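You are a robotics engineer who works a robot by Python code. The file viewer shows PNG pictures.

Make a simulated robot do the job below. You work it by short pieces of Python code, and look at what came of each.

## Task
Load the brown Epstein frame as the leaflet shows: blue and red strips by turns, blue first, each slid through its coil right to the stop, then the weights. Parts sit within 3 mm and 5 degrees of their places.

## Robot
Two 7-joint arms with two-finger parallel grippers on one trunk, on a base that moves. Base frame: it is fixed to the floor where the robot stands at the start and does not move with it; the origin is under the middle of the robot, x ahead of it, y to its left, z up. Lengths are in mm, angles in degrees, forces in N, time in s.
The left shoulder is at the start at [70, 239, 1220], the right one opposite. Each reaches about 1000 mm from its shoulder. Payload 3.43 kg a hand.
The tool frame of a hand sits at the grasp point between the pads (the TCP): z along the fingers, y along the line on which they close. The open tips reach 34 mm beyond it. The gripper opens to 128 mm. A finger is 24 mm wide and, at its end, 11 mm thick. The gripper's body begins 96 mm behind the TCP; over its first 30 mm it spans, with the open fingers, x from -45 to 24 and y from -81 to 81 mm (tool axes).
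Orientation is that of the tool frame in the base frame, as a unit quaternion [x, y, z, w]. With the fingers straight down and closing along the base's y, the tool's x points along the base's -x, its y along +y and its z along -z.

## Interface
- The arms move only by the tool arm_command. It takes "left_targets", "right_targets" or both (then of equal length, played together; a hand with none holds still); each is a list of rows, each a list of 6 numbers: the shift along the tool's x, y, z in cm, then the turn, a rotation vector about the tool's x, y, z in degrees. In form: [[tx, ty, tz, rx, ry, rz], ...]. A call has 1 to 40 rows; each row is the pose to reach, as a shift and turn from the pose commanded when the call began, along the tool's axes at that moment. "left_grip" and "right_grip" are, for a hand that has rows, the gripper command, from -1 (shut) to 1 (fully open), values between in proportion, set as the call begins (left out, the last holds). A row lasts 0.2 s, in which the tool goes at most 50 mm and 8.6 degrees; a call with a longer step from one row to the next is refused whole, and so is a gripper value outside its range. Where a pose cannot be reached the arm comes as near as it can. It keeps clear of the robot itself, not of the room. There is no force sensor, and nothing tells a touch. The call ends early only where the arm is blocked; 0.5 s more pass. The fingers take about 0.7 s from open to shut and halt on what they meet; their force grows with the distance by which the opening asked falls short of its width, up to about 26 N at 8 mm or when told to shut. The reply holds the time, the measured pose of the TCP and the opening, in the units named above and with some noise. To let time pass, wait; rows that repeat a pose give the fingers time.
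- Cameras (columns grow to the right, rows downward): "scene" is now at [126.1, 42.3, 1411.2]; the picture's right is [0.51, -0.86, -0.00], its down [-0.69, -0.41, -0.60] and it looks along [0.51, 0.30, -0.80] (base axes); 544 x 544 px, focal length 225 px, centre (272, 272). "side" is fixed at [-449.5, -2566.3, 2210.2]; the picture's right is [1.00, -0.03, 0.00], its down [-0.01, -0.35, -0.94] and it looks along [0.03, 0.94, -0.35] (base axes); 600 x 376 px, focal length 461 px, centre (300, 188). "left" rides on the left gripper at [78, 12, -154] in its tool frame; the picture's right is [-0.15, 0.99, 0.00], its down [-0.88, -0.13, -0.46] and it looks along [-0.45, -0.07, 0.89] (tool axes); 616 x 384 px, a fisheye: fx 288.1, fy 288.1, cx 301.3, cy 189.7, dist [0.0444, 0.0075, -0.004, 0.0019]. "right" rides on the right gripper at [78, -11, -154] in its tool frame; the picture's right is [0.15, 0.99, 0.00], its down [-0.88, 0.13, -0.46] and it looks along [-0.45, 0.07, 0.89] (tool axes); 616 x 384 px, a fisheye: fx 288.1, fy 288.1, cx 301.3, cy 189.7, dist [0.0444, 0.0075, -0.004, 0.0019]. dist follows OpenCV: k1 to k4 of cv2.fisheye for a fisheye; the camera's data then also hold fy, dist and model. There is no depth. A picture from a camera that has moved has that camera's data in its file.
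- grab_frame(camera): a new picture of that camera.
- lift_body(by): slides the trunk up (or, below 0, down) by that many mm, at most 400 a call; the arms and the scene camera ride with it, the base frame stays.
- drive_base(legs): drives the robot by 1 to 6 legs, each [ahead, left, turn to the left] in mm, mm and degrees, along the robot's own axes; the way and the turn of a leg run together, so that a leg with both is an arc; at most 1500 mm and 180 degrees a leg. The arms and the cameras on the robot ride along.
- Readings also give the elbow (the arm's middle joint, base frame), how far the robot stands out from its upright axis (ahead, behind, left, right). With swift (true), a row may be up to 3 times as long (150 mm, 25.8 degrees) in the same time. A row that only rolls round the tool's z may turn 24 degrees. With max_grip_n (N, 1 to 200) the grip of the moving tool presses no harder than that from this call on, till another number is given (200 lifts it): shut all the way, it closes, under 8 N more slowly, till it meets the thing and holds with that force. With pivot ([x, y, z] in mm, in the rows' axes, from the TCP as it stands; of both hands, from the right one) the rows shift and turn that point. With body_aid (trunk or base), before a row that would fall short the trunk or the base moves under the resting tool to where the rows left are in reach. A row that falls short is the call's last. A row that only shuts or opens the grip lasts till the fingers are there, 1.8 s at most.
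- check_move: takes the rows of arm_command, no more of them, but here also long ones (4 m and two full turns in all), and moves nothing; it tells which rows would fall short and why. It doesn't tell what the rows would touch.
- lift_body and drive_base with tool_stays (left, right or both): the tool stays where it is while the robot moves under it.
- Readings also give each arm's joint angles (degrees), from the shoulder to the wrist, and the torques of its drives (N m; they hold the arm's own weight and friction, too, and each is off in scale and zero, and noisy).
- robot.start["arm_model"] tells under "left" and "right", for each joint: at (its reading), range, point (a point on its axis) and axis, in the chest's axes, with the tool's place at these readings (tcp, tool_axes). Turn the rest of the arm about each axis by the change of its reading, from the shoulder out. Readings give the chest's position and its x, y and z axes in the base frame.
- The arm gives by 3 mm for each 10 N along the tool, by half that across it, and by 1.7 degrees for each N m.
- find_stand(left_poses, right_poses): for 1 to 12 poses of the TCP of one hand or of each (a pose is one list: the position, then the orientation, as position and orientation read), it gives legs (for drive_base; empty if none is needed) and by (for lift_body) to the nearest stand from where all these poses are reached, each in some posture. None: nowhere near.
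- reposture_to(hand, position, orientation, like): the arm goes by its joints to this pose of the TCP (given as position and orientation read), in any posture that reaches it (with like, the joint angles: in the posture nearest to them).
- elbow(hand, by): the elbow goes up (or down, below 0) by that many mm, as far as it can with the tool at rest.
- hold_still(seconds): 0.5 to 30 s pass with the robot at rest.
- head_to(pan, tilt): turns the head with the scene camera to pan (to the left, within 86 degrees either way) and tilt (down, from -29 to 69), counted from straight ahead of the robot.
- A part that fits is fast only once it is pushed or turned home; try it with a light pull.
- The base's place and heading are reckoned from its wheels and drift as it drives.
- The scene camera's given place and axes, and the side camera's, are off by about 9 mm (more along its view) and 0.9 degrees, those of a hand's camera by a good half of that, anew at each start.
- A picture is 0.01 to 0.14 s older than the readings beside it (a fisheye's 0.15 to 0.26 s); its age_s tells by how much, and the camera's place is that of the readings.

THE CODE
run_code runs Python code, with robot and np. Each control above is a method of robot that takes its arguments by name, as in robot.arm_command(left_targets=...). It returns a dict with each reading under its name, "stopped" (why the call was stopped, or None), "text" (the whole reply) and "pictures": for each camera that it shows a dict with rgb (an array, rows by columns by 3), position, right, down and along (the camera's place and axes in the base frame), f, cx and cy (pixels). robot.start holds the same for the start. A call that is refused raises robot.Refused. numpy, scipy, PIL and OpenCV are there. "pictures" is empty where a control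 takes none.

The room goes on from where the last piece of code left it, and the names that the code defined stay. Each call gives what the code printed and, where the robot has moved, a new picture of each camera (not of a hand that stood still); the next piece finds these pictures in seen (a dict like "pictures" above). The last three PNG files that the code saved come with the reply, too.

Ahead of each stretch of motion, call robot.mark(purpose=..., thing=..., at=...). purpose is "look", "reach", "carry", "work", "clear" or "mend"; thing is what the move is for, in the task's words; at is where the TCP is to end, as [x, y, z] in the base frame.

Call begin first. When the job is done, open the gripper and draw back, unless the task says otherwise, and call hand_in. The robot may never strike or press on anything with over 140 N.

Request:
begin()

```text
The code runs in /workdir/runs/start0.
clock: 0.0
left_position: [515.7, 310.8, 1126.4]
left_orientation: [0.0, 1.0, 0.0, 0.0]
left_finger_gap: 128.2
left_joint angles: [86.0, 53.4, -59.8, 115.5, 99.9, -115.2, 63.6]
left_joint torques: [18.79, 2.29, 15.0, -2.29, -0.09, 0.64, 0.16]
left_elbow: [349.0, 568.1, 1215.2]
right_position: [497.5, -157.8, 1087.9]
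right_orientation: [0.0, 1.0, 0.0, 0.0]
right_finger_gap: 128.2
right_joint angles: [88.9, 37.3, -70.3, 120.5, -81.0, 106.8, -95.6]
right_joint torques: [24.45, -2.04, 9.88, 0.32, -0.24, -0.33, -0.19]
right_elbow: [431.7, -471.6, 1224.4]
trunk travel left (down, up): [-700.0, 240.0]
robot x, y, heading: [0.5, 4.0, 0.2]
stands out: [571.0, 299.0, 651.0, 552.0]
chest position: [5.3, 0.4, 1218.9]
chest axes: [[1.0, 0.0, -0.004], [0.0, 1.0, -0.0006], [0.004, 0.0006, 1.0]]
head pan, tilt: [30.5, 53.1]
at 0 s; pictures: scene, right, left, side
```

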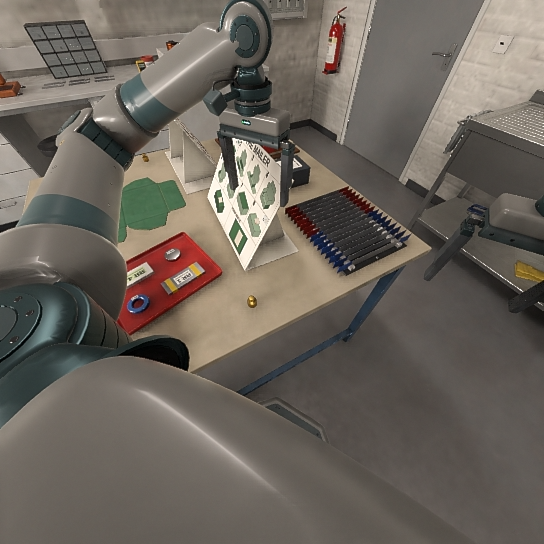

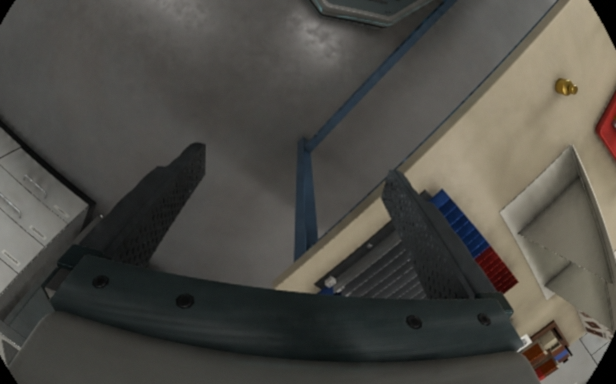

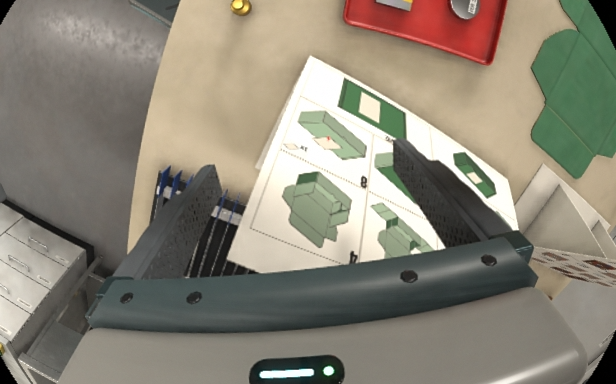

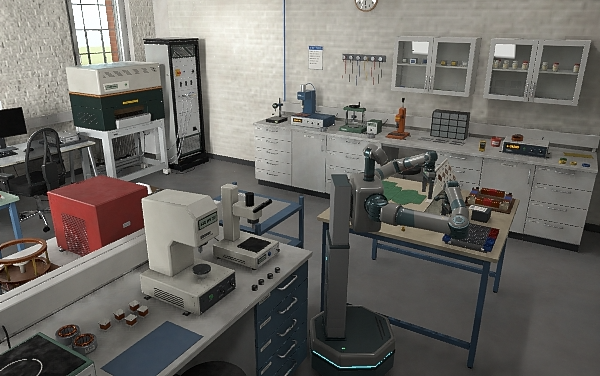

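```python
from PIL import Image
import cv2, json
print(robot.start.keys())
for k,v in robot.start.items():
    if k not in('pictures','text'): print(k,v)
P=robot.start['pictures']
for k,v in P.items():
    print(k,{a:b for a,b in v.items() if a!='rgb'})
def up(img,box,s,name):
    x0,y0,x1,y1=box
    im=Image.fromarray(img[y0:y1,x0:x1]).resize(((x1-x0)*s,(y1-y0)*s),Image.BICUBIC)
    im.save(name)
up(P['scene']['rgb'],(100,90,440,330),4,'a.png')
up(P['side']['rgb'],(330,130,550,290),6,'b.png')
```

```text
dict_keys(['stopped', 'text', 'clock', 'left_position', 'left_orientation', 'left_finger_gap', 'left_joint angles', 'left_joint torques', 'left_elbow', 'right_position', 'right_orientation', 'right_finger_gap', 'right_joint angles', 'right_joint torques', 'right_elbow', 'trunk travel left (down, up)', 'robot x, y, heading', 'stands out', 'chest position', 'chest axes', 'head pan, tilt', 'pictures', 'arm_model'])
stopped None
clock 0.0
left_position [515.7, 310.8, 1126.4]
left_orientation [0.0, 1.0, 0.0, 0.0]
left_finger_gap 128.2
left_joint angles [86.0, 53.4, -59.8, 115.5, 99.9, -115.2, 63.6]
left_joint torques [18.79, 2.29, 15.0, -2.29, -0.09, 0.64, 0.16]
left_elbow [349.0, 568.1, 1215.2]
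right_position [497.5, -157.8, 1087.9]
right_orientation [0.0, 1.0, 0.0, 0.0]
right_finger_gap 128.2
right_joint angles [88.9, 37.3, -70.3, 120.5, -81.0, 106.8, -95.6]
right_joint torques [24.45, -2.04, 9.88, 0.32, -0.24, -0.33, -0.19]
right_elbow [431.7, -471.6, 1224.4]
trunk travel left (down, up) [-700.0, 240.0]
robot x, y, heading [0.5, 4.0, 0.2]
stands out [571.0, 299.0, 651.0, 552.0]
chest position [5.3, 0.4, 1218.9]
chest axes [[1.0, 0.0, -0.004], [0.0, 1.0, -0.0006], [0.004, 0.0006, 1.0]]
head pan, tilt [30.5, 53.1]
arm_model {'left': {'at': [85.98, 53.4, -59.81, 115.49, 99.86, -115.18, 63.64], 'range': [[-66.0, 170.0], [-23.0, 147.0], [-147.0, 147.0], [2.0, 144.0], [-164.0, 164.0], [-115.0, 115.0], [-172.0, 172.0]], 'point': [[65.1, 162.6, 0.7], [65.1, 238.8, 0.8], [141.6, 342.0, -4.3], [343.7, 565.9, -1.1], [414.4, 495.0, 50.3], [505.7, 309.3, 148.2], [506.1, 309.4, 93.2]], 'axis': [[0.0, -1.0, -0.0006], [0.0661, -0.0005, 0.9978], [-0.5949, -0.8029, 0.039], [0.3457, -0.2993, -0.8893], [-0.399, 0.8109, -0.428], [-0.8959, -0.4441, -0.0062], [-0.0068, -0.0003, 1.0]], 'slides': [False, False, False, False, False, False, False], 'tcp': [507.3, 309.4, -87.8], 'tool_axes': [[-1.0, -0.0001, -0.0068], [-0.0001, 1.0, 0.0003], [0.0068, 0.0003, -1.0]]}, 'right': {'at': [88.95, 37.26, -70.28, 120.51, -80.97, 106.8, -95.58], 'range': [[-66.0, 170.0], [-23.0, 147.0], [-147.0, 147.0], [2.0, 144.0], [-164.0, 164.0], [-115.0, 115.0], [-172.0, 172.0]], 'point': [[65.1, -164.0, 0.5], [65.1, -240.1, 0.5], [167.4, -317.9, -1.0], [424.8, -475.1, 6.2], [466.5, -377.1, 42.5], [487.4, -159.0, 108.9], [487.8, -159.0, 53.9]], 'axis': [[0.0, -1.0, -0.0006], [-0.0144, 0.0006, -0.9999], [0.7958, -0.6055, -0.0118], [-0.1907, -0.269, 0.9441], [0.0912, 0.9527, 0.2899], [-0.9952, 0.0974, -0.007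], [0.0071, 0.0003, -1.0]], 'slides': [False, False, False, False, False, False, False], 'tcp': [489.1, -158.9, -127.1], 'tool_axes': [[-1.0, 0.0002, -0.0071], [0.0002, 1.0, 0.0003], [0.0071, 0.0003, -1.0]]}}
scene {'position': array([ 126.1,   42.3, 1411.2]), 'right': array([ 0.5068, -0.862 , -0.0015]), 'down': array([-0.6914, -0.4054, -0.5981]), 'along': array([ 0.5149,  0.3042, -0.8015]), 'f': 224.9, 'cx': 272.0, 'cy': 272.0, 'age_s': 0.02}
right {'position': array([ 420.4, -167.3, 1243. ]), 'right': array([-1.475e-01,  9.891e-01, -1.000e-04]), 'down': array([0.8806, 0.1314, 0.4553]), 'along': array([ 0.4503,  0.067 , -0.8904]), 'f': 288.1, 'cx': 301.3, 'cy': 189.7, 'fy': 288.1, 'dist': array([ 0.0444,  0.0075, -0.004 ,  0.0019]), 'model': 'fisheye', 'age_s': 0.234}
left {'position': array([ 439.5,  321. , 1280.9]), 'right': array([ 0.1471,  0.9891, -0.0017]), 'down': array([ 0.8809, -0.1302,  0.4551]), 'along': array([ 0.45  , -0.0685, -0.8904]), 'f': 288.1, 'cx': 301.3, 'cy': 189.7, 'fy': 288.1, 'dist': array([ 0.0444,  0.0075, -0.004 ,  0.0019]), 'model': 'fisheye', 'age_s': 0.223}
side {'position': array([ -449.5, -2566.3,  2210.2]), 'right': array([ 0.9995, -0.0325,  0.    ]), 'down': array([-0.0114, -0.3498, -0.9367]), 'along': array([ 0.0305,  0.9363, -0.35  ]), 'f': 461.1, 'cx': 300.0, 'cy': 188.0, 'age_s': 0.082}
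at 0 s; pictures: a.png, b.png
```

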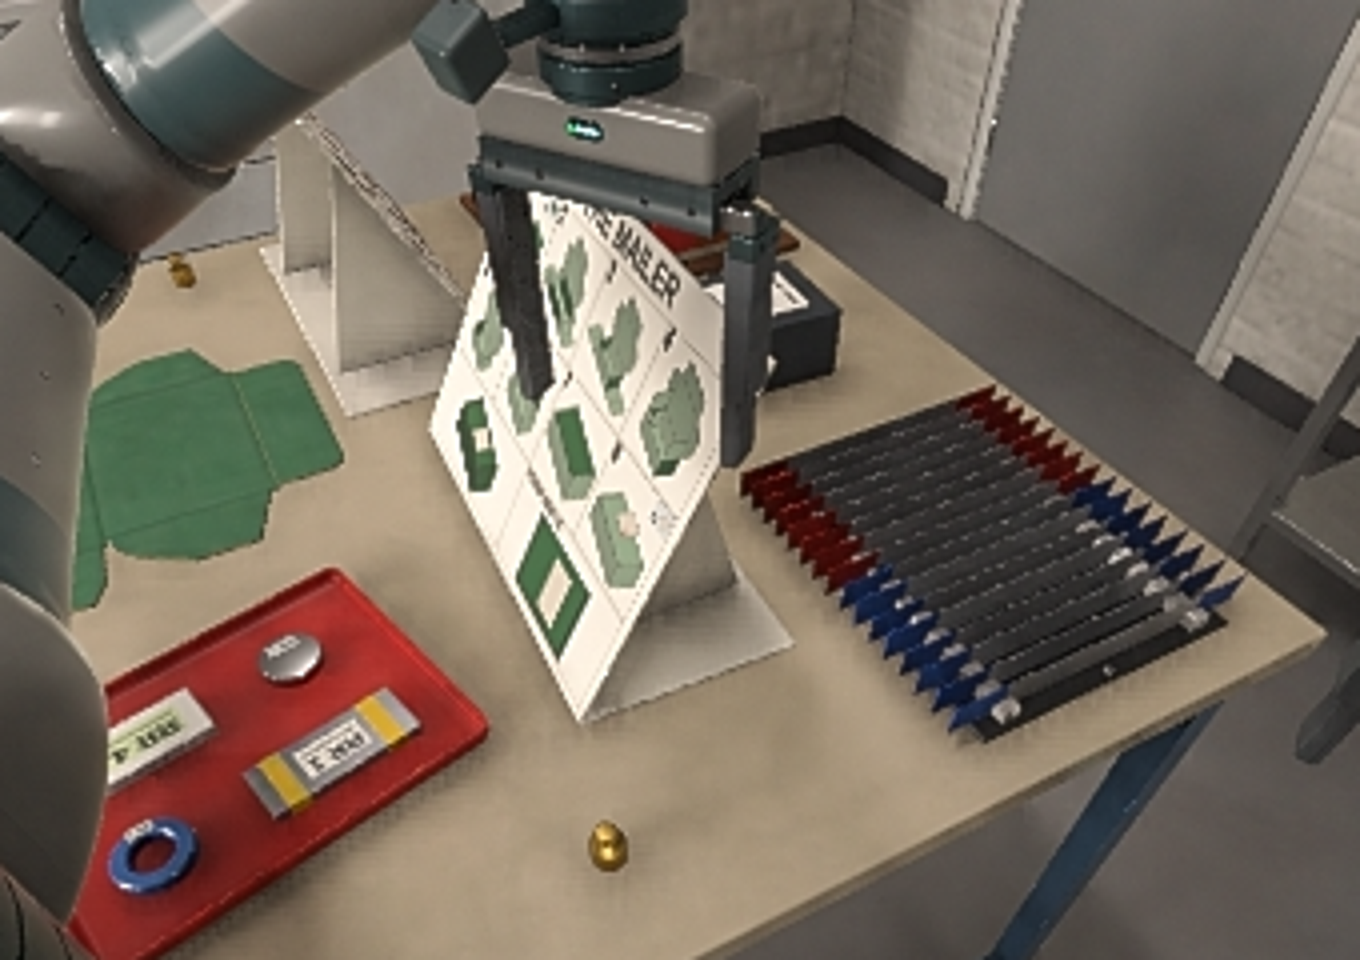

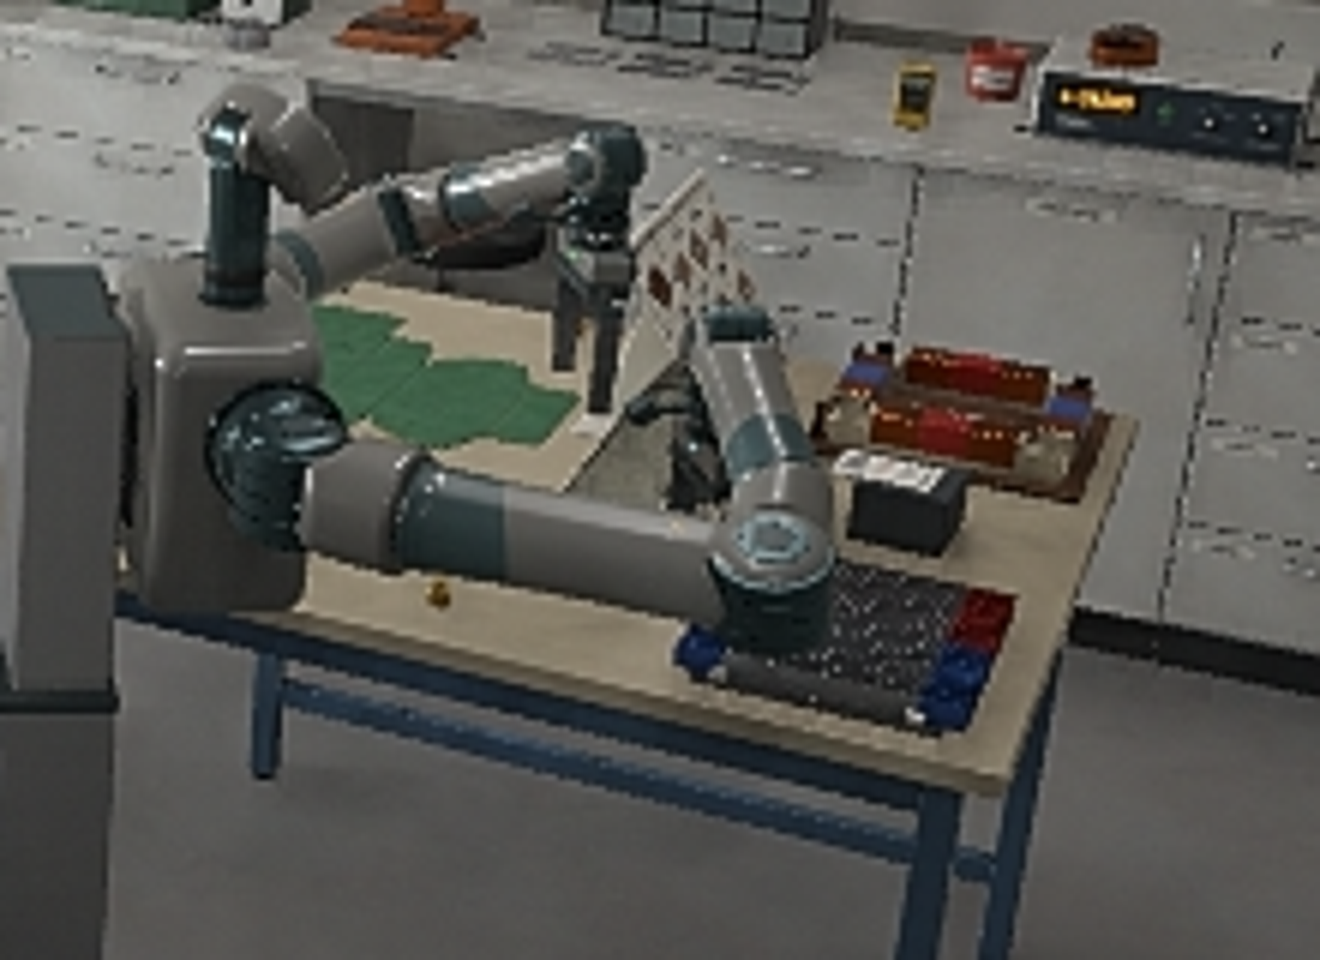

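```python
from scipy.spatial.transform import Rotation as R
def ray(c,u,v):
    if c.get('model')=='fisheye':
        K=np.array([[c['f'],0,c['cx']],[0,c['fy'],c['cy']],[0,0,1.]])
        xd=(u-c['cx'])/c['f']; yd=(v-c['cy'])/c['fy']
        td=np.hypot(xd,yd); k=c['dist']; t=td
        for _ in range(20):
            f=t*(1+k[0]*t**2+k[1]*t**4+k[2]*t**6+k[3]*t**8)-td
            df=1+3*k[0]*t**2+5*k[1]*t**4+7*k[2]*t**6+9*k[3]*t**8
            t-=f/df
        s=np.sin(t)/td if td>1e-9 else 1
        d=np.array([xd*s,yd*s,np.cos(t)])
    else:
        d=np.array([(u-c['cx'])/c['f'],(v-c['cy'])/c['f'],1.])
    w=d[0]*np.array(c['right'])+d[1]*np.array(c['down'])+d[2]*np.array(c['along'])
    return np.array(c['position'],float),w/np.linalg.norm(w)
def proj(c,p):
    p=np.asarray(p,float)-np.array(c['position'])
    x,y,z=p@c['right'],p@c['down'],p@c['along']
    if c.get('model')=='fisheye':
        r=np.hypot(x,y); t=np.arctan2(r,z); k=c['dist']
        td=t*(1+k[0]*t**2+k[1]*t**4+k[2]*t**6+k[3]*t**8)
        s=td/np.maximum(r,1e-9)
        return np.stack([c['cx']+c['f']*x*s,c['cy']+c['fy']*y*s],-1)
    return np.stack([c['cx']+c['f']*x/z,c['cy']+c['f']*y/z],-1)
def onz(c,u,v,z):
    o,d=ray(c,u,v); return o+d*(z-o[2])/d[2]
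def tri(*obs):
    A=np.zeros((3,3));b=np.zeros(3);rs=[]
    for c,u,v in obs:
        o,d=ray(c,u,v); M=np.eye(3)-np.outer(d,d); A+=M;b+=M@o; rs.append((o,M))
    p=np.linalg.solve(A,b)
    return p,[round(float(np.linalg.norm(M@(p-o))),1) for o,M in rs]
np.set_printoptions(precision=1,suppress=True,linewidth=160)
S,Sd,Lc,Rc=P['scene'],P['side'],P['left'],P['right']
print('corner',tri((S,431.5,248),(Sd,496.5,259.5),(Rc,274,285)))
print('brass',tri((S,252,301.5),(Sd,403.3,229),(Lc,240,6),(Rc,566,87)))
for z in(750,800):
  print(z,'corner',onz(S,431.5,248,z),onz(Sd,496.5,259.5,z),'far',onz(Sd,519.5,200,z),'near-left',onz(Sd,317,216,z),onz(S,190,370,z))
for nm,uv in dict(leg=(470,368),leg2=(496,293),leg3=(374,259),cab1=(577,251),cab2=(510,236),cab3=(258,183),base=(352,372),cart=(300,290)).items():
    print(nm,onz(Sd,*uv,0))
for nm,uv in dict(door1=(341,144),door2=(399,181),wallc=(310,122),cartleg=(413,232),cartleg2=(535,315),tleg=(348,338)).items():
    print(nm,onz(S,*uv,0))
up(P['side']['rgb'],(0,0,600,376),2,'b.png')
up(P['scene']['rgb'],(0,0,544,544),2,'a.png')
```

```text
corner (array([ 823.4, -157.5,  850.6]), [14.1, 18.3, 4.9])
brass (array([356.9, 250.3, 861.3]), [6.8, 15.4, 4.1, 12.2])
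750 corner [ 974.7 -193.9  750. ] [891.1  -6.5 750. ] far [1524.1  989.7  750. ] near-left [-210.3  713.3  750. ] [144.1 317.5 750. ]
800 corner [ 910.5 -176.   800. ] [845.2 -94.1 800. ] far [1456.5  868.   800. ] near-left [-218.5  601.   800. ] [142.7 296.7 800. ]
leg [ 769.  -133.4    0. ]
leg2 [1327.   740.7    0. ]
leg3 [ 396.4 1356.6    0. ]
cab1 [2460.8 1451.9    0. ]
cab2 [1943.5 1805.     0. ]
cab3 [-842.4 3566.9    0. ]
base [ -26.1 -144.6    0. ]
cart [-338.5  840.7    0. ]
door1 [3378.9  869.2    0. ]
door2 [2848.2   -4.4    0. ]
wallc [3845.2 1544.9    0. ]
cartleg [2063.5 -290.4    0. ]
cartleg2 [ 1626.1 -1159.3     0. ]
tleg [ 823.8 -110.8    0. ]
at 0 s; pictures: b.png, a.png
```

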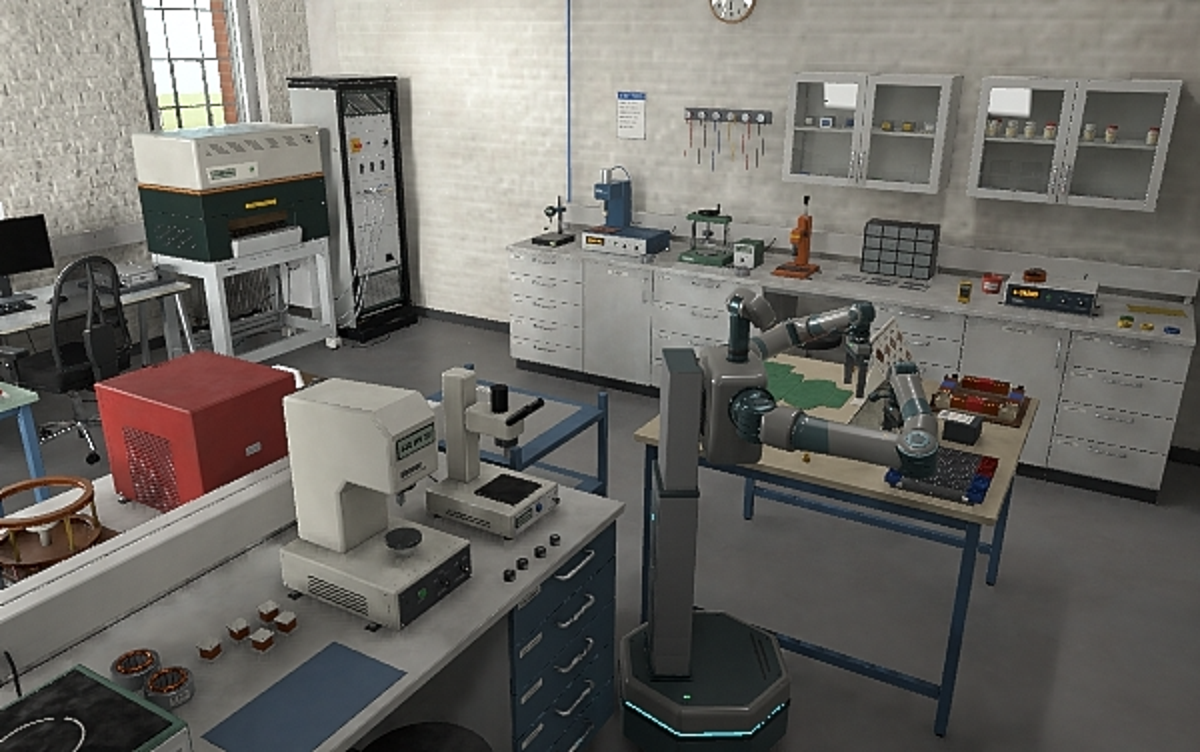

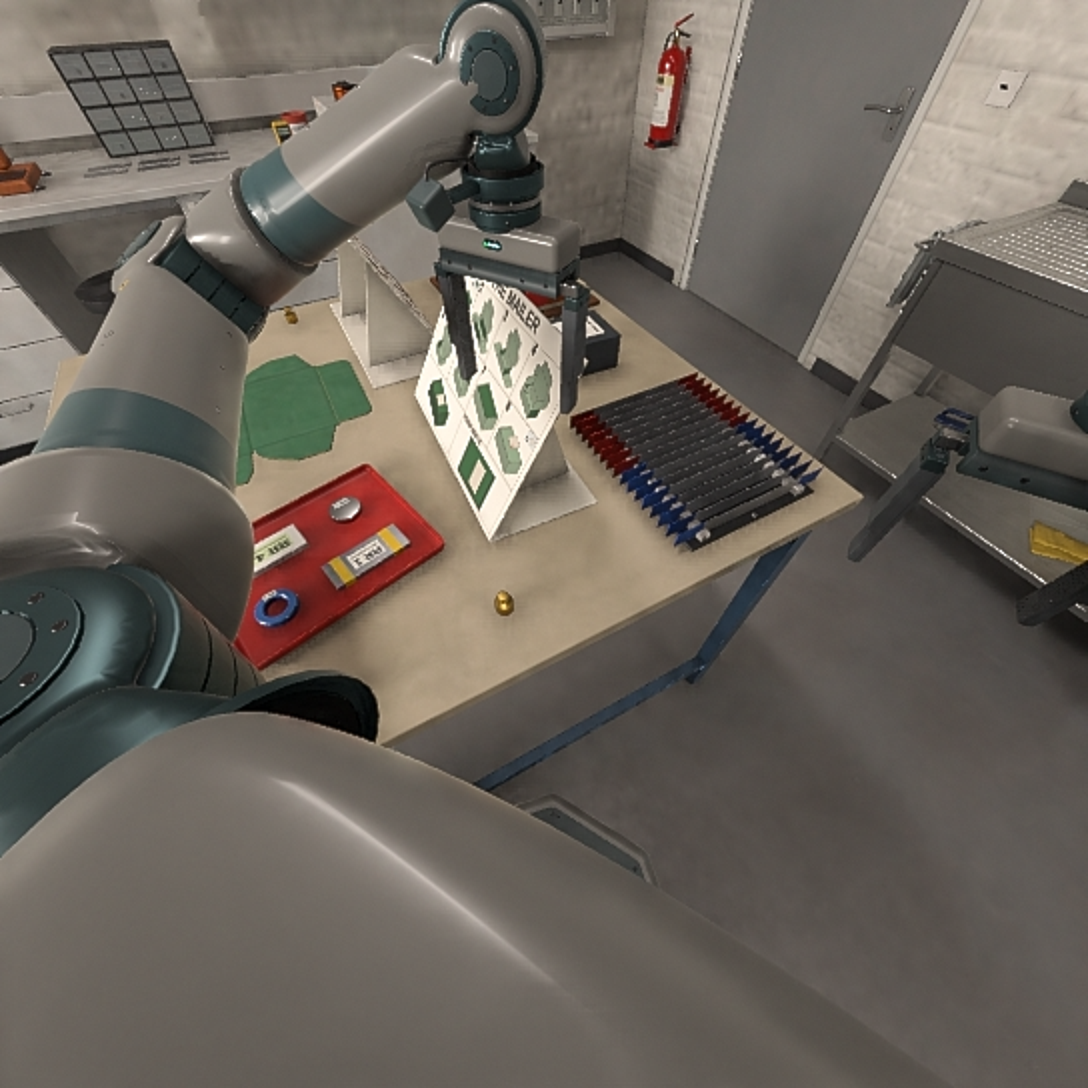

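```python
robot.mark(purpose="look",thing="aisle to the Epstein frame",at=robot.start['right_position'])
r=robot.head_to(pan=-25,tilt=30)
print(r['text'])
S1=robot.grab_frame(camera='scene')['pictures']['scene']
up(S1['rgb'],(0,0,544,544),2,'a.png')
```

```text
clock: 1.6
left_position: [516.1, 310.9, 1126.3]
left_orientation: [0.0, 1.0, -0.001, 0.0]
left_finger_gap: 128.2
left_joint angles: [86.0, 53.4, -59.8, 115.4, 99.9, -115.2, 63.5]
left_joint torques: [18.78, 2.64, 14.69, -2.6, -0.06, 0.62, 0.21]
left_elbow: [348.6, 566.1, 1217.6]
right_position: [497.9, -157.8, 1088.1]
right_orientation: [0.0, 1.0, -0.001, 0.0]
right_finger_gap: 128.2
right_joint angles: [89.0, 37.2, -70.3, 120.4, -80.9, 106.9, -95.6]
right_joint torques: [24.3, -2.23, 9.94, 0.53, -0.22, -0.32, -0.19]
right_elbow: [431.7, -471.6, 1224.4]
trunk travel left (down, up): [-700.0, 240.0]
robot x, y, heading: [0.5, 4.0, 0.2]
stands out: [571.0, 299.0, 650.0, 552.0]
chest position: [5.3, 0.4, 1218.9]
chest axes: [[1.0, 0.0, -0.004], [0.0, 1.0, -0.0005], [0.004, 0.0005, 1.0]]
head pan, tilt: [-24.9, 30.0]
at 2 s; pictures: scene, side, a.png
```

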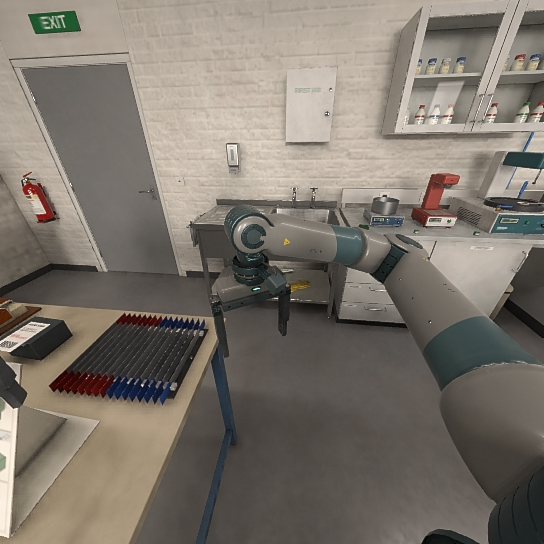

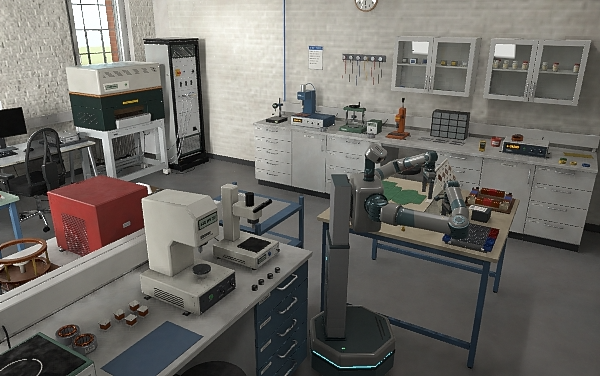

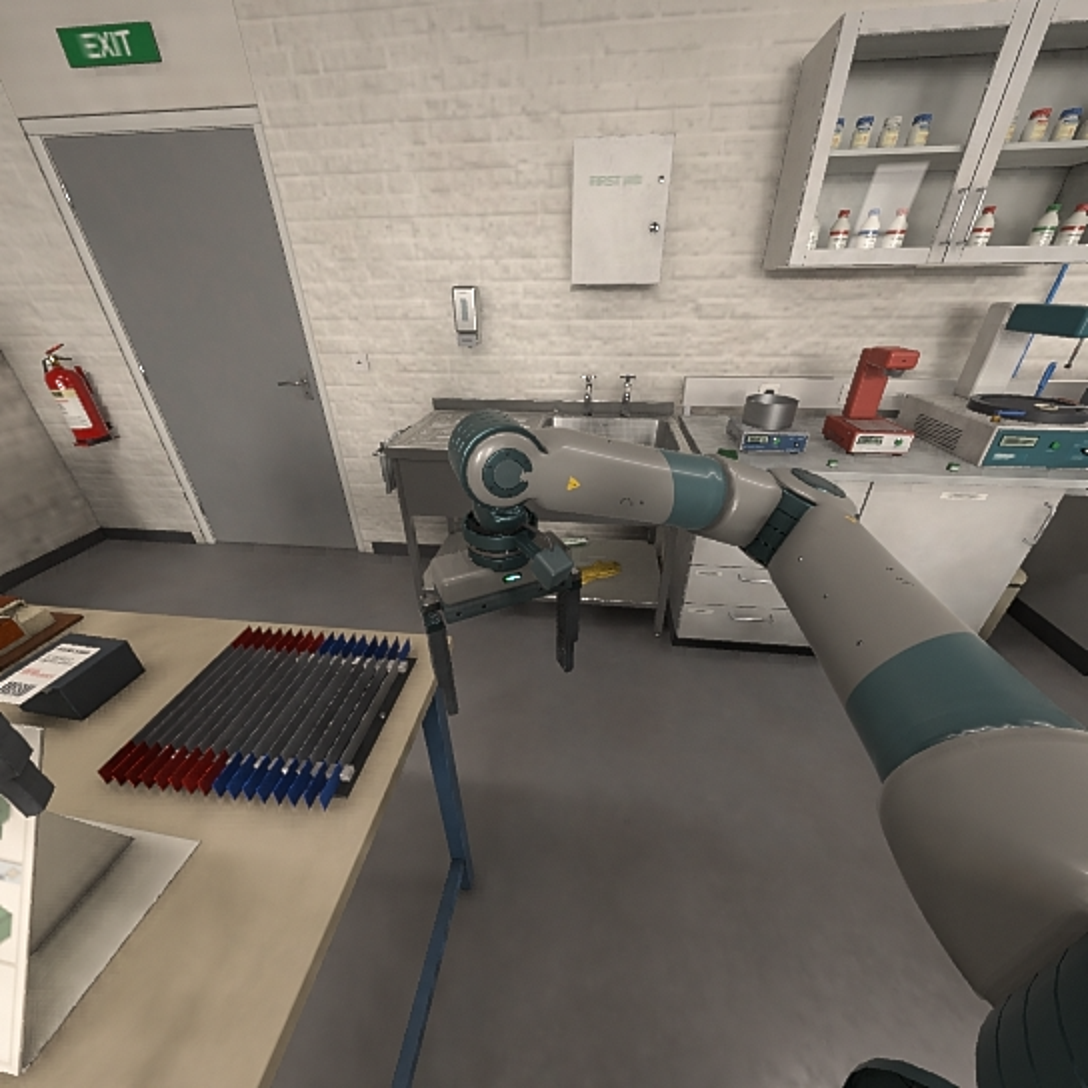

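```python
A=np.array([828,-158.]); th=np.radians(-32.0)
nn=np.array([np.cos(th),np.sin(th)]); e1=np.array([-nn[1],nn[0]])
def tf(p): q=np.array(p[:2])-A; return np.round([q@nn,q@e1])
for nm,uv in dict(sinkleg=(658,636),cab1=(672,645),cab2=(812,655),door1=(205,543),door2=(368,552),tleg=(467,888),wall=(1085,668)).items():
    p=onz(S1,uv[0]/2,uv[1]/2,0);print(nm,p,tf(p))
for nm,uv in dict(e1=(100,612),e2=(425,634),e3=(400,780),e4=(272,1085)).items():
    p=onz(S1,uv[0]/2,uv[1]/2,850);print(nm,p,tf(p))
for nm,uv in dict(sinkfl=(385,448),sinkfr=(685,455),benchf=(1000,482)).items():
    p=onz(S1,uv[0]/2,uv[1]/2,900);print(nm,p,tf(p))
print('robot',tf([0,0]))
for nm,(u,v,z) in dict(far=(519.5,200,850),nl=(317,216,850),benchcorner=(312,252,900),bench2=(210,340,900),frameA=(510,213,860),frameB=(515,199,860),frameC=(466,204,860)).items():
    p=onz(Sd,u,v,z);print(nm,p,tf(p))
print('leaflet top',tri((S,176,118),(Sd,447,158.5)))
print('leaflet1 top',tri((Lc,228,260),(S,281,169)))
print('leaflet1 base',tri((Lc,310,56),(S,245.5,270)))
```

```text
sinkleg [ 1389.5 -1218.4     0. ] [1038. -602.]
cab1 [ 1312.5 -1239.2     0. ] [ 984. -660.]
cab2 [  996.1 -1770.2     0. ] [  997. -1278.]
door1 [3318.9  872.6   -0. ] [1566. 2194.]
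door2 [2767.   -60.5    0. ] [1593. 1110.]
tleg [ 776.3 -102.9    0. ] [-73.  19.]
wall [  441.7 -2781.7     0. ] [ 1063. -2430.]
e1 [1210.6  486.4  850. ] [-17. 749.]
e2 [ 857.7 -115.5  850. ] [ 3. 52.]
e3 [571.6 -19.8 850. ] [-291.  -19.]
e4 [336.9 127.1 850. ] [-568.  -18.]
sinkfl [1913.3 -195.6  900. ] [940. 543.]
sinkfr [ 1373.2 -1184.3   900. ] [1006. -581.]
benchf [  748.8 -1927.2   900. ] [  870. -1542.]
robot [-786. -305.]
far [1388.9  746.2  850. ] [  -3. 1064.]
nl [-226.7  488.7  850. ] [-1237.   -10.]
benchcorner [-299.6 -145.5  900. ] [-963. -587.]
bench2 [-784.3 -920.9  900. ] [ -963. -1501.]
frameA [1184.7  474.2  860. ] [-33. 725.]
frameB [1350.1  743.7  860. ] [ -35. 1041.]
frameC [926.9 654.6 860. ] [-347.  742.]
leaflet top (array([ 819.9,  892.6, 1107. ]), [44.5, 44.5])
leaflet1 top (array([ 540.7,  263.2, 1155.6]), [1.1, 1.1])
leaflet1 base (array([447.8, 330.3, 854. ]), [1.8, 1.8])
at 2 s; pictures: none, as the robot has not moved
```

```python
def leg_to(cur,goal):
    # constant-twist leg from cur (x,y,deg) to goal
    a=np.radians(cur[2]); d=np.array(goal[:2],float)-np.array(cur[:2],float)
    loc=np.array([np.cos(a)*d[0]+np.sin(a)*d[1],-np.sin(a)*d[0]+np.cos(a)*d[1]])
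    dt=(goal[2]-cur[2]+180)%360-180; t=np.radians(dt)
    if abs(t)>1e-4:
        V=np.array([[np.sin(t)/t,-(1-np.cos(t))/t],[(1-np.cos(t))/t,np.sin(t)/t]])
        loc=np.linalg.solve(V,loc)
    return [float(loc[0]),float(loc[1]),float(dt)]
def tb(n,e,h): p=A+n*nn+e*e1; return [p[0],p[1],h-32.0]
w0=r['robot x, y, heading']; w1=tb(-520,-370,32.2); w2=tb(0,-430,75)
legs=[leg_to(w0,w1),leg_to(w1,w2)]
print(legs,w2)
robot.mark(purpose="reach",thing="Epstein frame and strips, on the far side of the table",at=[1000,50,1240])
r=robot.lift_body(by=120)
r=robot.drive_base(legs=legs)
print(r['text'])
```

```text
[[189.74480452505193, -200.88333499707878, 0.0], [266.43587655372295, -464.8835078803163, 42.80000000000001]] [np.float64(600.1347163797219), np.float64(-522.6606813472631), 43.0]
clock: 9.2
left_position: [763.9, 51.8, 1246.4]
left_orientation: [-0.367, 0.93, -0.002, -0.002]
left_finger_gap: 128.2
left_joint angles: [86.5, 53.5, -60.3, 115.3, 100.2, -115.1, 63.6]
left_joint torques: [19.22, 2.84, 15.17, -1.76, 0.04, 0.5, 0.23]
left_elbow: [467.3, 125.6, 1337.9]
right_position: [1068.9, -303.1, 1208.8]
right_orientation: [-0.367, 0.93, -0.001, -0.001]
right_finger_gap: 128.2
right_joint angles: [89.0, 37.2, -70.0, 120.4, -80.7, 107.1, -95.5]
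right_joint torques: [24.13, -2.28, 10.17, 0.73, -0.17, -0.36, -0.11]
right_elbow: [1236.4, -582.1, 1340.7]
trunk travel left (down, up): [-818.0, 122.0]
robot x, y, heading: [602.1, -526.4, 43.2]
stands out: [572.0, 299.0, 650.0, 552.0]
chest position: [603.1, -523.0, 1336.4]
chest axes: [[0.7311, 0.6823, -0.0044], [-0.6823, 0.7311, -0.0001], [0.0031, 0.0031, 1.0]]
head pan, tilt: [-24.9, 30.0]
at 9 s; pictures: scene, right, left, side
```

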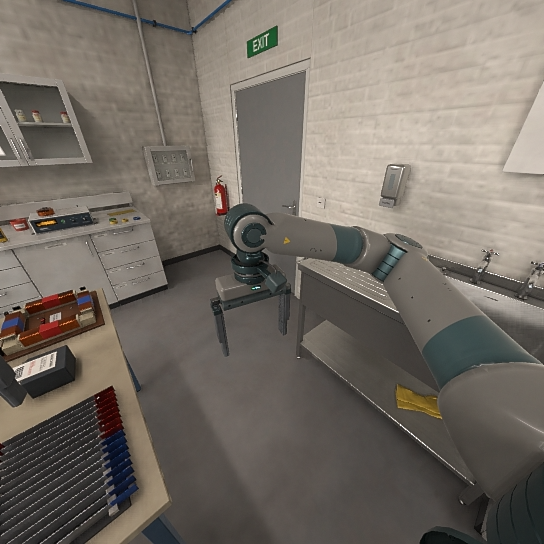

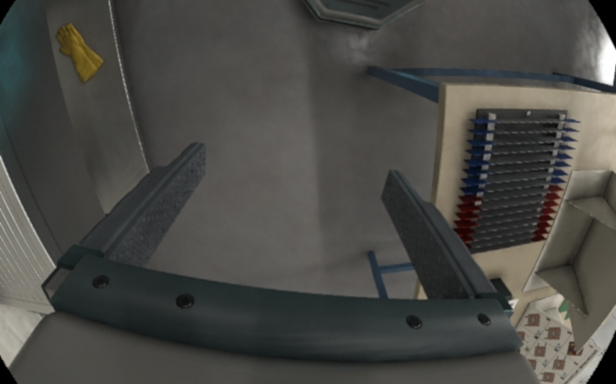

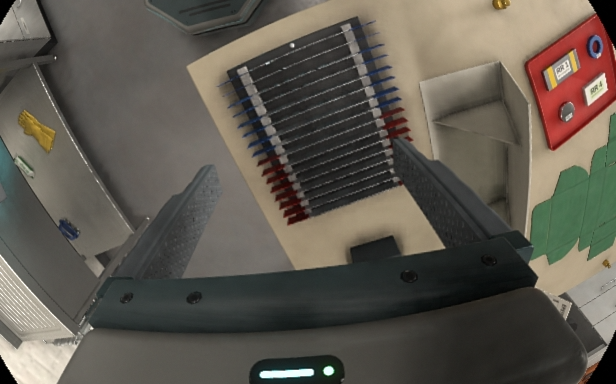

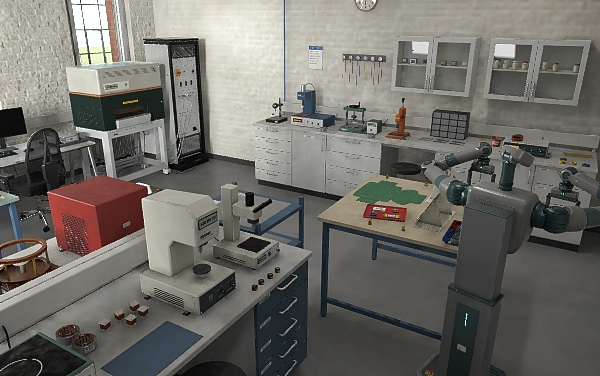

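```python
V1={k:dict(v) for k,v in seen.items()}
S2=V1['scene']
for nm,(u,v,z) in dict(c0=(170,502,850),c1=(101,288,850),sinkleg=(298,357,0),sinkleg2=(462,500,0),sinktop=(297,267,900)).items():
    p=onz(S2,u,v,z);print(nm,p,tf(p))
p,e=tri((S2,170,502),(V1['left'],187,67),(V1['right'],441,84));print(p,e,tf(p))
p,e=tri((S2,297,267),(S1,192.5,224));print(p,e,tf(p))
up(S2['rgb'],(0,270,180,544),5,'a.png')
up(V1['left']['rgb'],(200,0,450,240),5,'b.png')
```

```text
c0 [ 834.8 -179.9  850. ] [ 17. -15.]
c1 [1432.5  779.4  850. ] [  16. 1115.]
sinkleg [2012.2 -272.7   -0. ] [1065.  530.]
sinkleg2 [ 1416.4 -1247.9     0. ] [1077. -613.]
sinktop [1927.3 -229.9  900. ] [970. 522.]
[ 840.2 -170.2  836.7] [5.4, 2.6, 4.3] [17. -4.]
[2005.7 -209.7  864. ] [9.0, 9.0] [1026.  580.]
at 9 s; pictures: a.png, b.png
```

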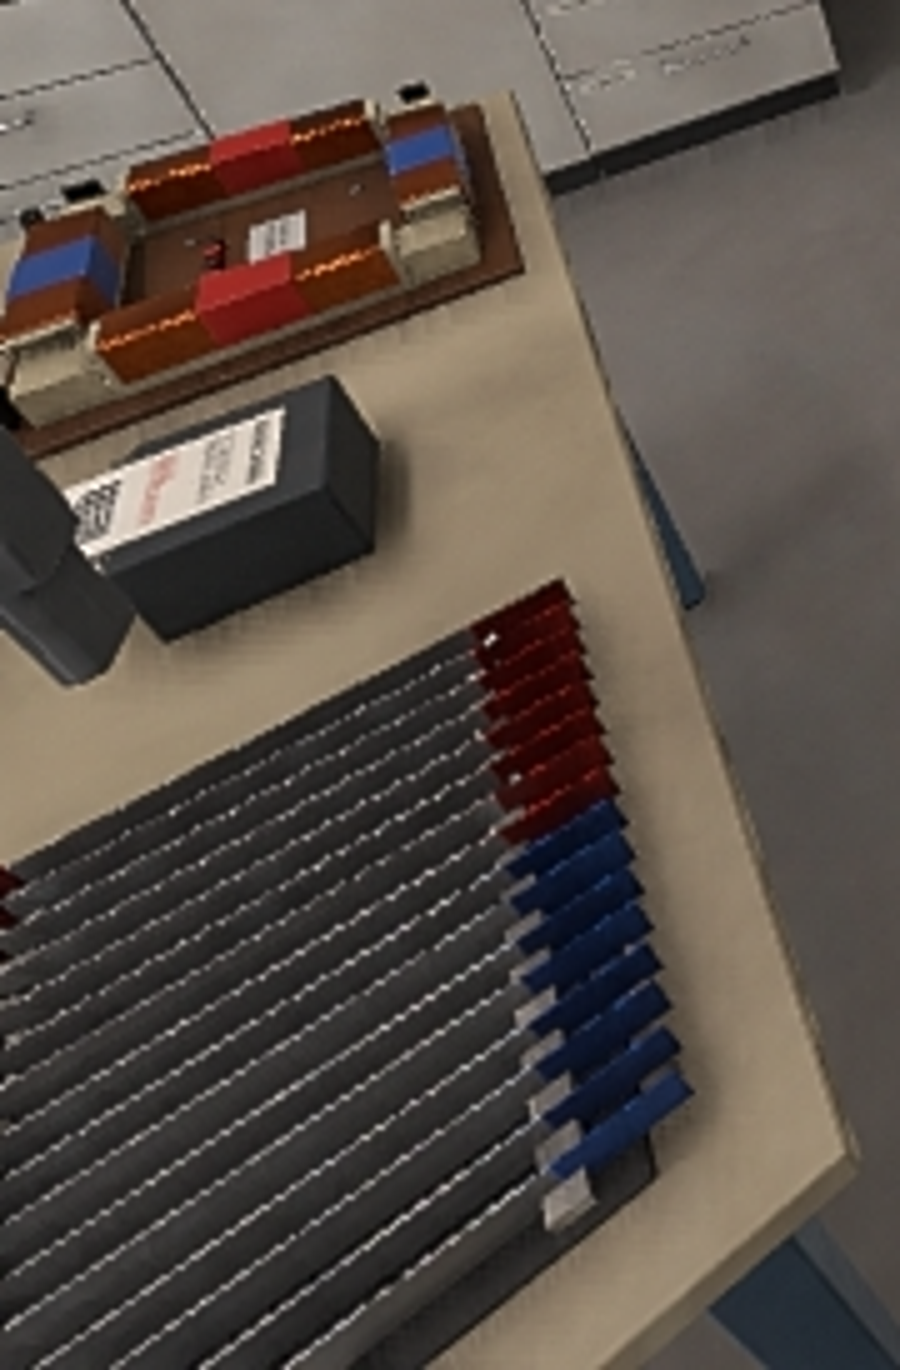

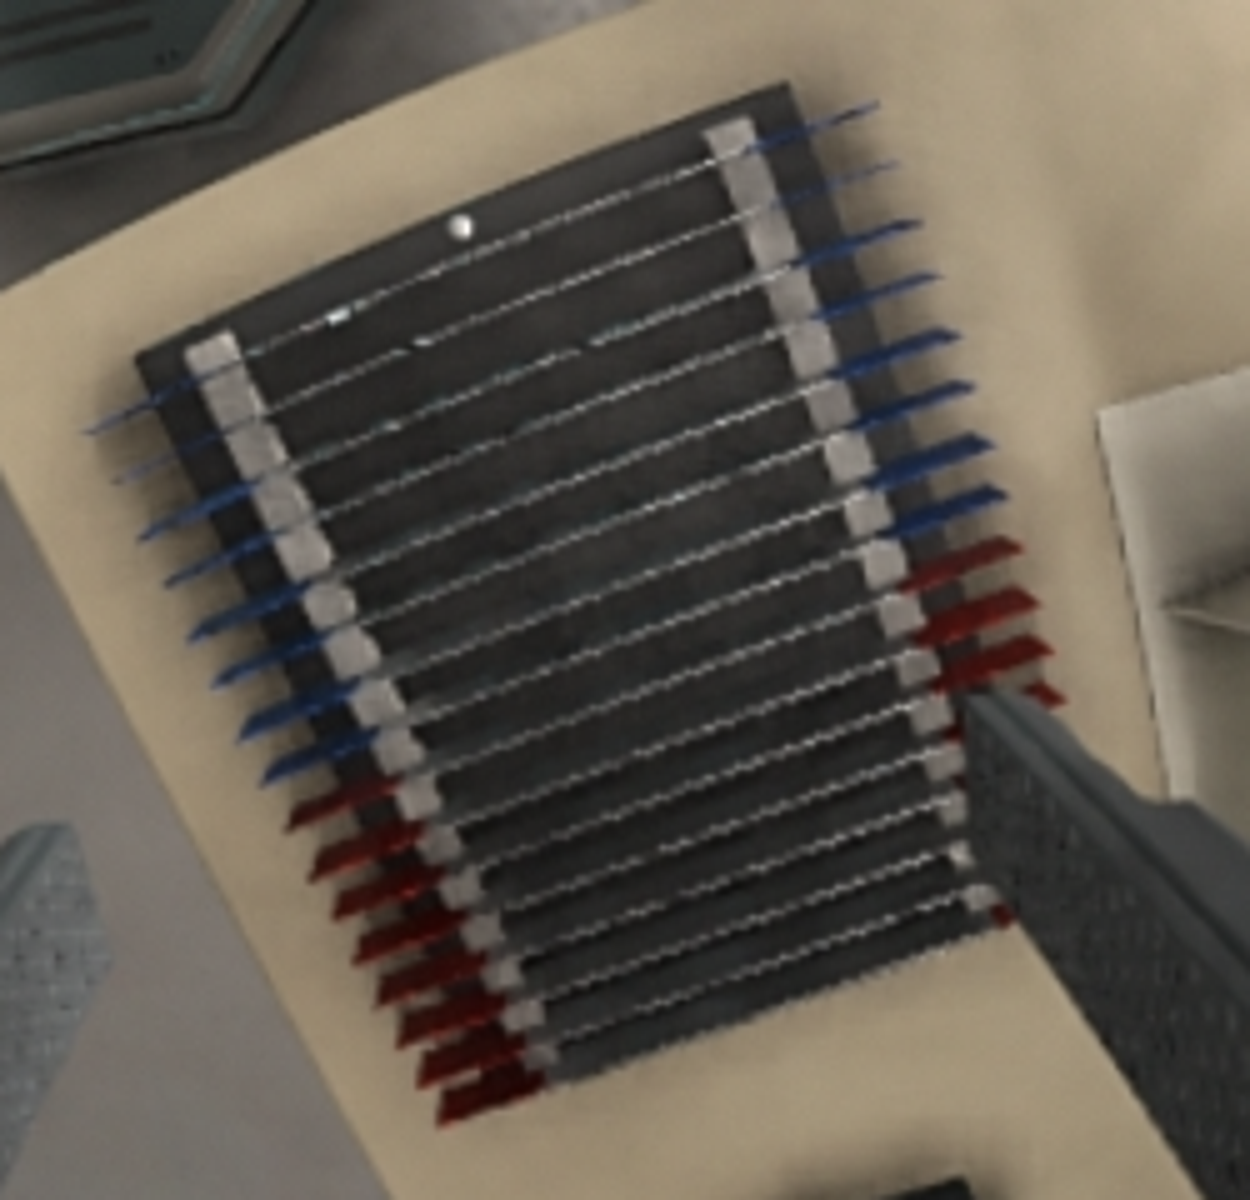

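```python
w0=r['robot x, y, heading']; W=[w0,tb(330,-290,112),tb(470,100,155),tb(470,620,180)]
legs=[leg_to(W[i],W[i+1]) for i in range(3)]
print(legs)
r=robot.drive_base(legs=legs)
r=robot.head_to(pan=-10,tilt=42)
print(r['text'])
```

```text
[[123.46875198372089, -340.4540316021789, 36.80000000000001], [190.9768033358599, -378.83899336311686, 43.0], [113.44640137963148, -511.72364741296224, 25.0]]
clock: 18.0
left_position: [961.1, 119.7, 1246.1]
left_orientation: [0.959, -0.282, 0.002, 0.0]
left_finger_gap: 128.2
left_joint angles: [86.6, 53.5, -60.2, 115.4, 100.2, -115.1, 63.6]
left_joint torques: [18.7, 1.98, 14.25, -2.51, -0.12, 0.69, 0.24]
left_elbow: [967.2, -186.5, 1337.0]
right_position: [1230.5, 505.0, 1207.3]
right_orientation: [0.96, -0.281, 0.001, 0.0]
right_finger_gap: 128.2
right_joint angles: [89.0, 37.2, -69.9, 120.5, -80.7, 107.1, -95.5]
right_joint torques: [24.39, -2.36, 10.17, 0.39, -0.29, -0.31, -0.19]
right_elbow: [1456.2, 735.7, 1341.9]
trunk travel left (down, up): [-818.0, 122.0]
robot x, y, heading: [1566.6, 100.0, 147.8]
stands out: [571.0, 299.0, 651.0, 552.0]
chest position: [1559.7, 104.4, 1337.1]
chest axes: [[-0.8421, 0.5393, -0.004], [-0.5393, -0.8421, -0.0005], [-0.0036, 0.0017, 1.0]]
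head pan, tilt: [-10.1, 42.0]
at 18 s; pictures: scene, right, left, side
```

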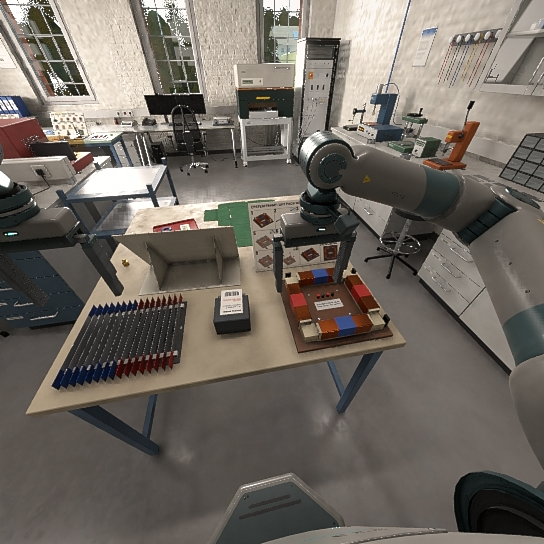

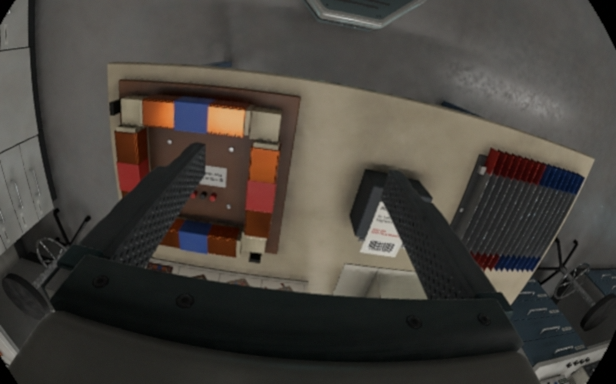

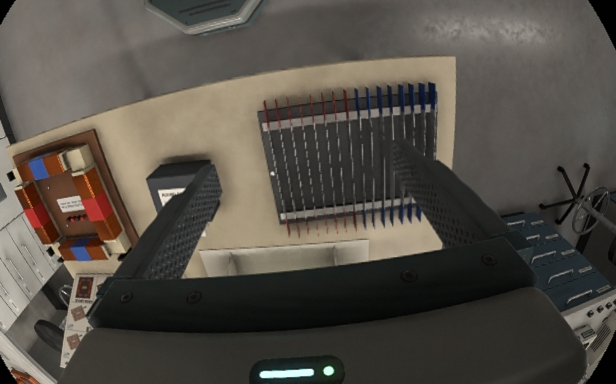

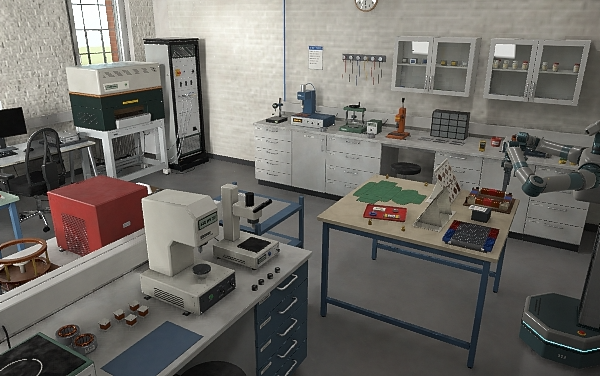

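```python
V2={k:dict(v) for k,v in seen.items()}
def stack(cam,n=6):
    fs=[robot.grab_frame(camera=cam)['pictures'][cam] for _ in range(n)]
    c=dict(fs[-1]); c['rgb']=np.clip(np.mean([f['rgb'].astype(float) for f in fs],0)+.5,0,255).astype(np.uint8)
    for k in('position','right','down','along'): c[k]=np.mean([f[k] for f in fs],0)
    return c
V2['scene']=stack('scene');V2['right']=stack('right');V2['left']=stack('left')
up(V2['scene']['rgb'],(235,190,415,365),7,'a.png')
up(V2['right']['rgb'],(95,55,325,300),5,'b.png')
up(V2['left']['rgb'],(0,115,160,384),5,'c.png')
print(robot.grab_frame(camera='scene')['text'][:100])
```

```text
taken
at 18 s; pictures: a.png, b.png, c.png
```

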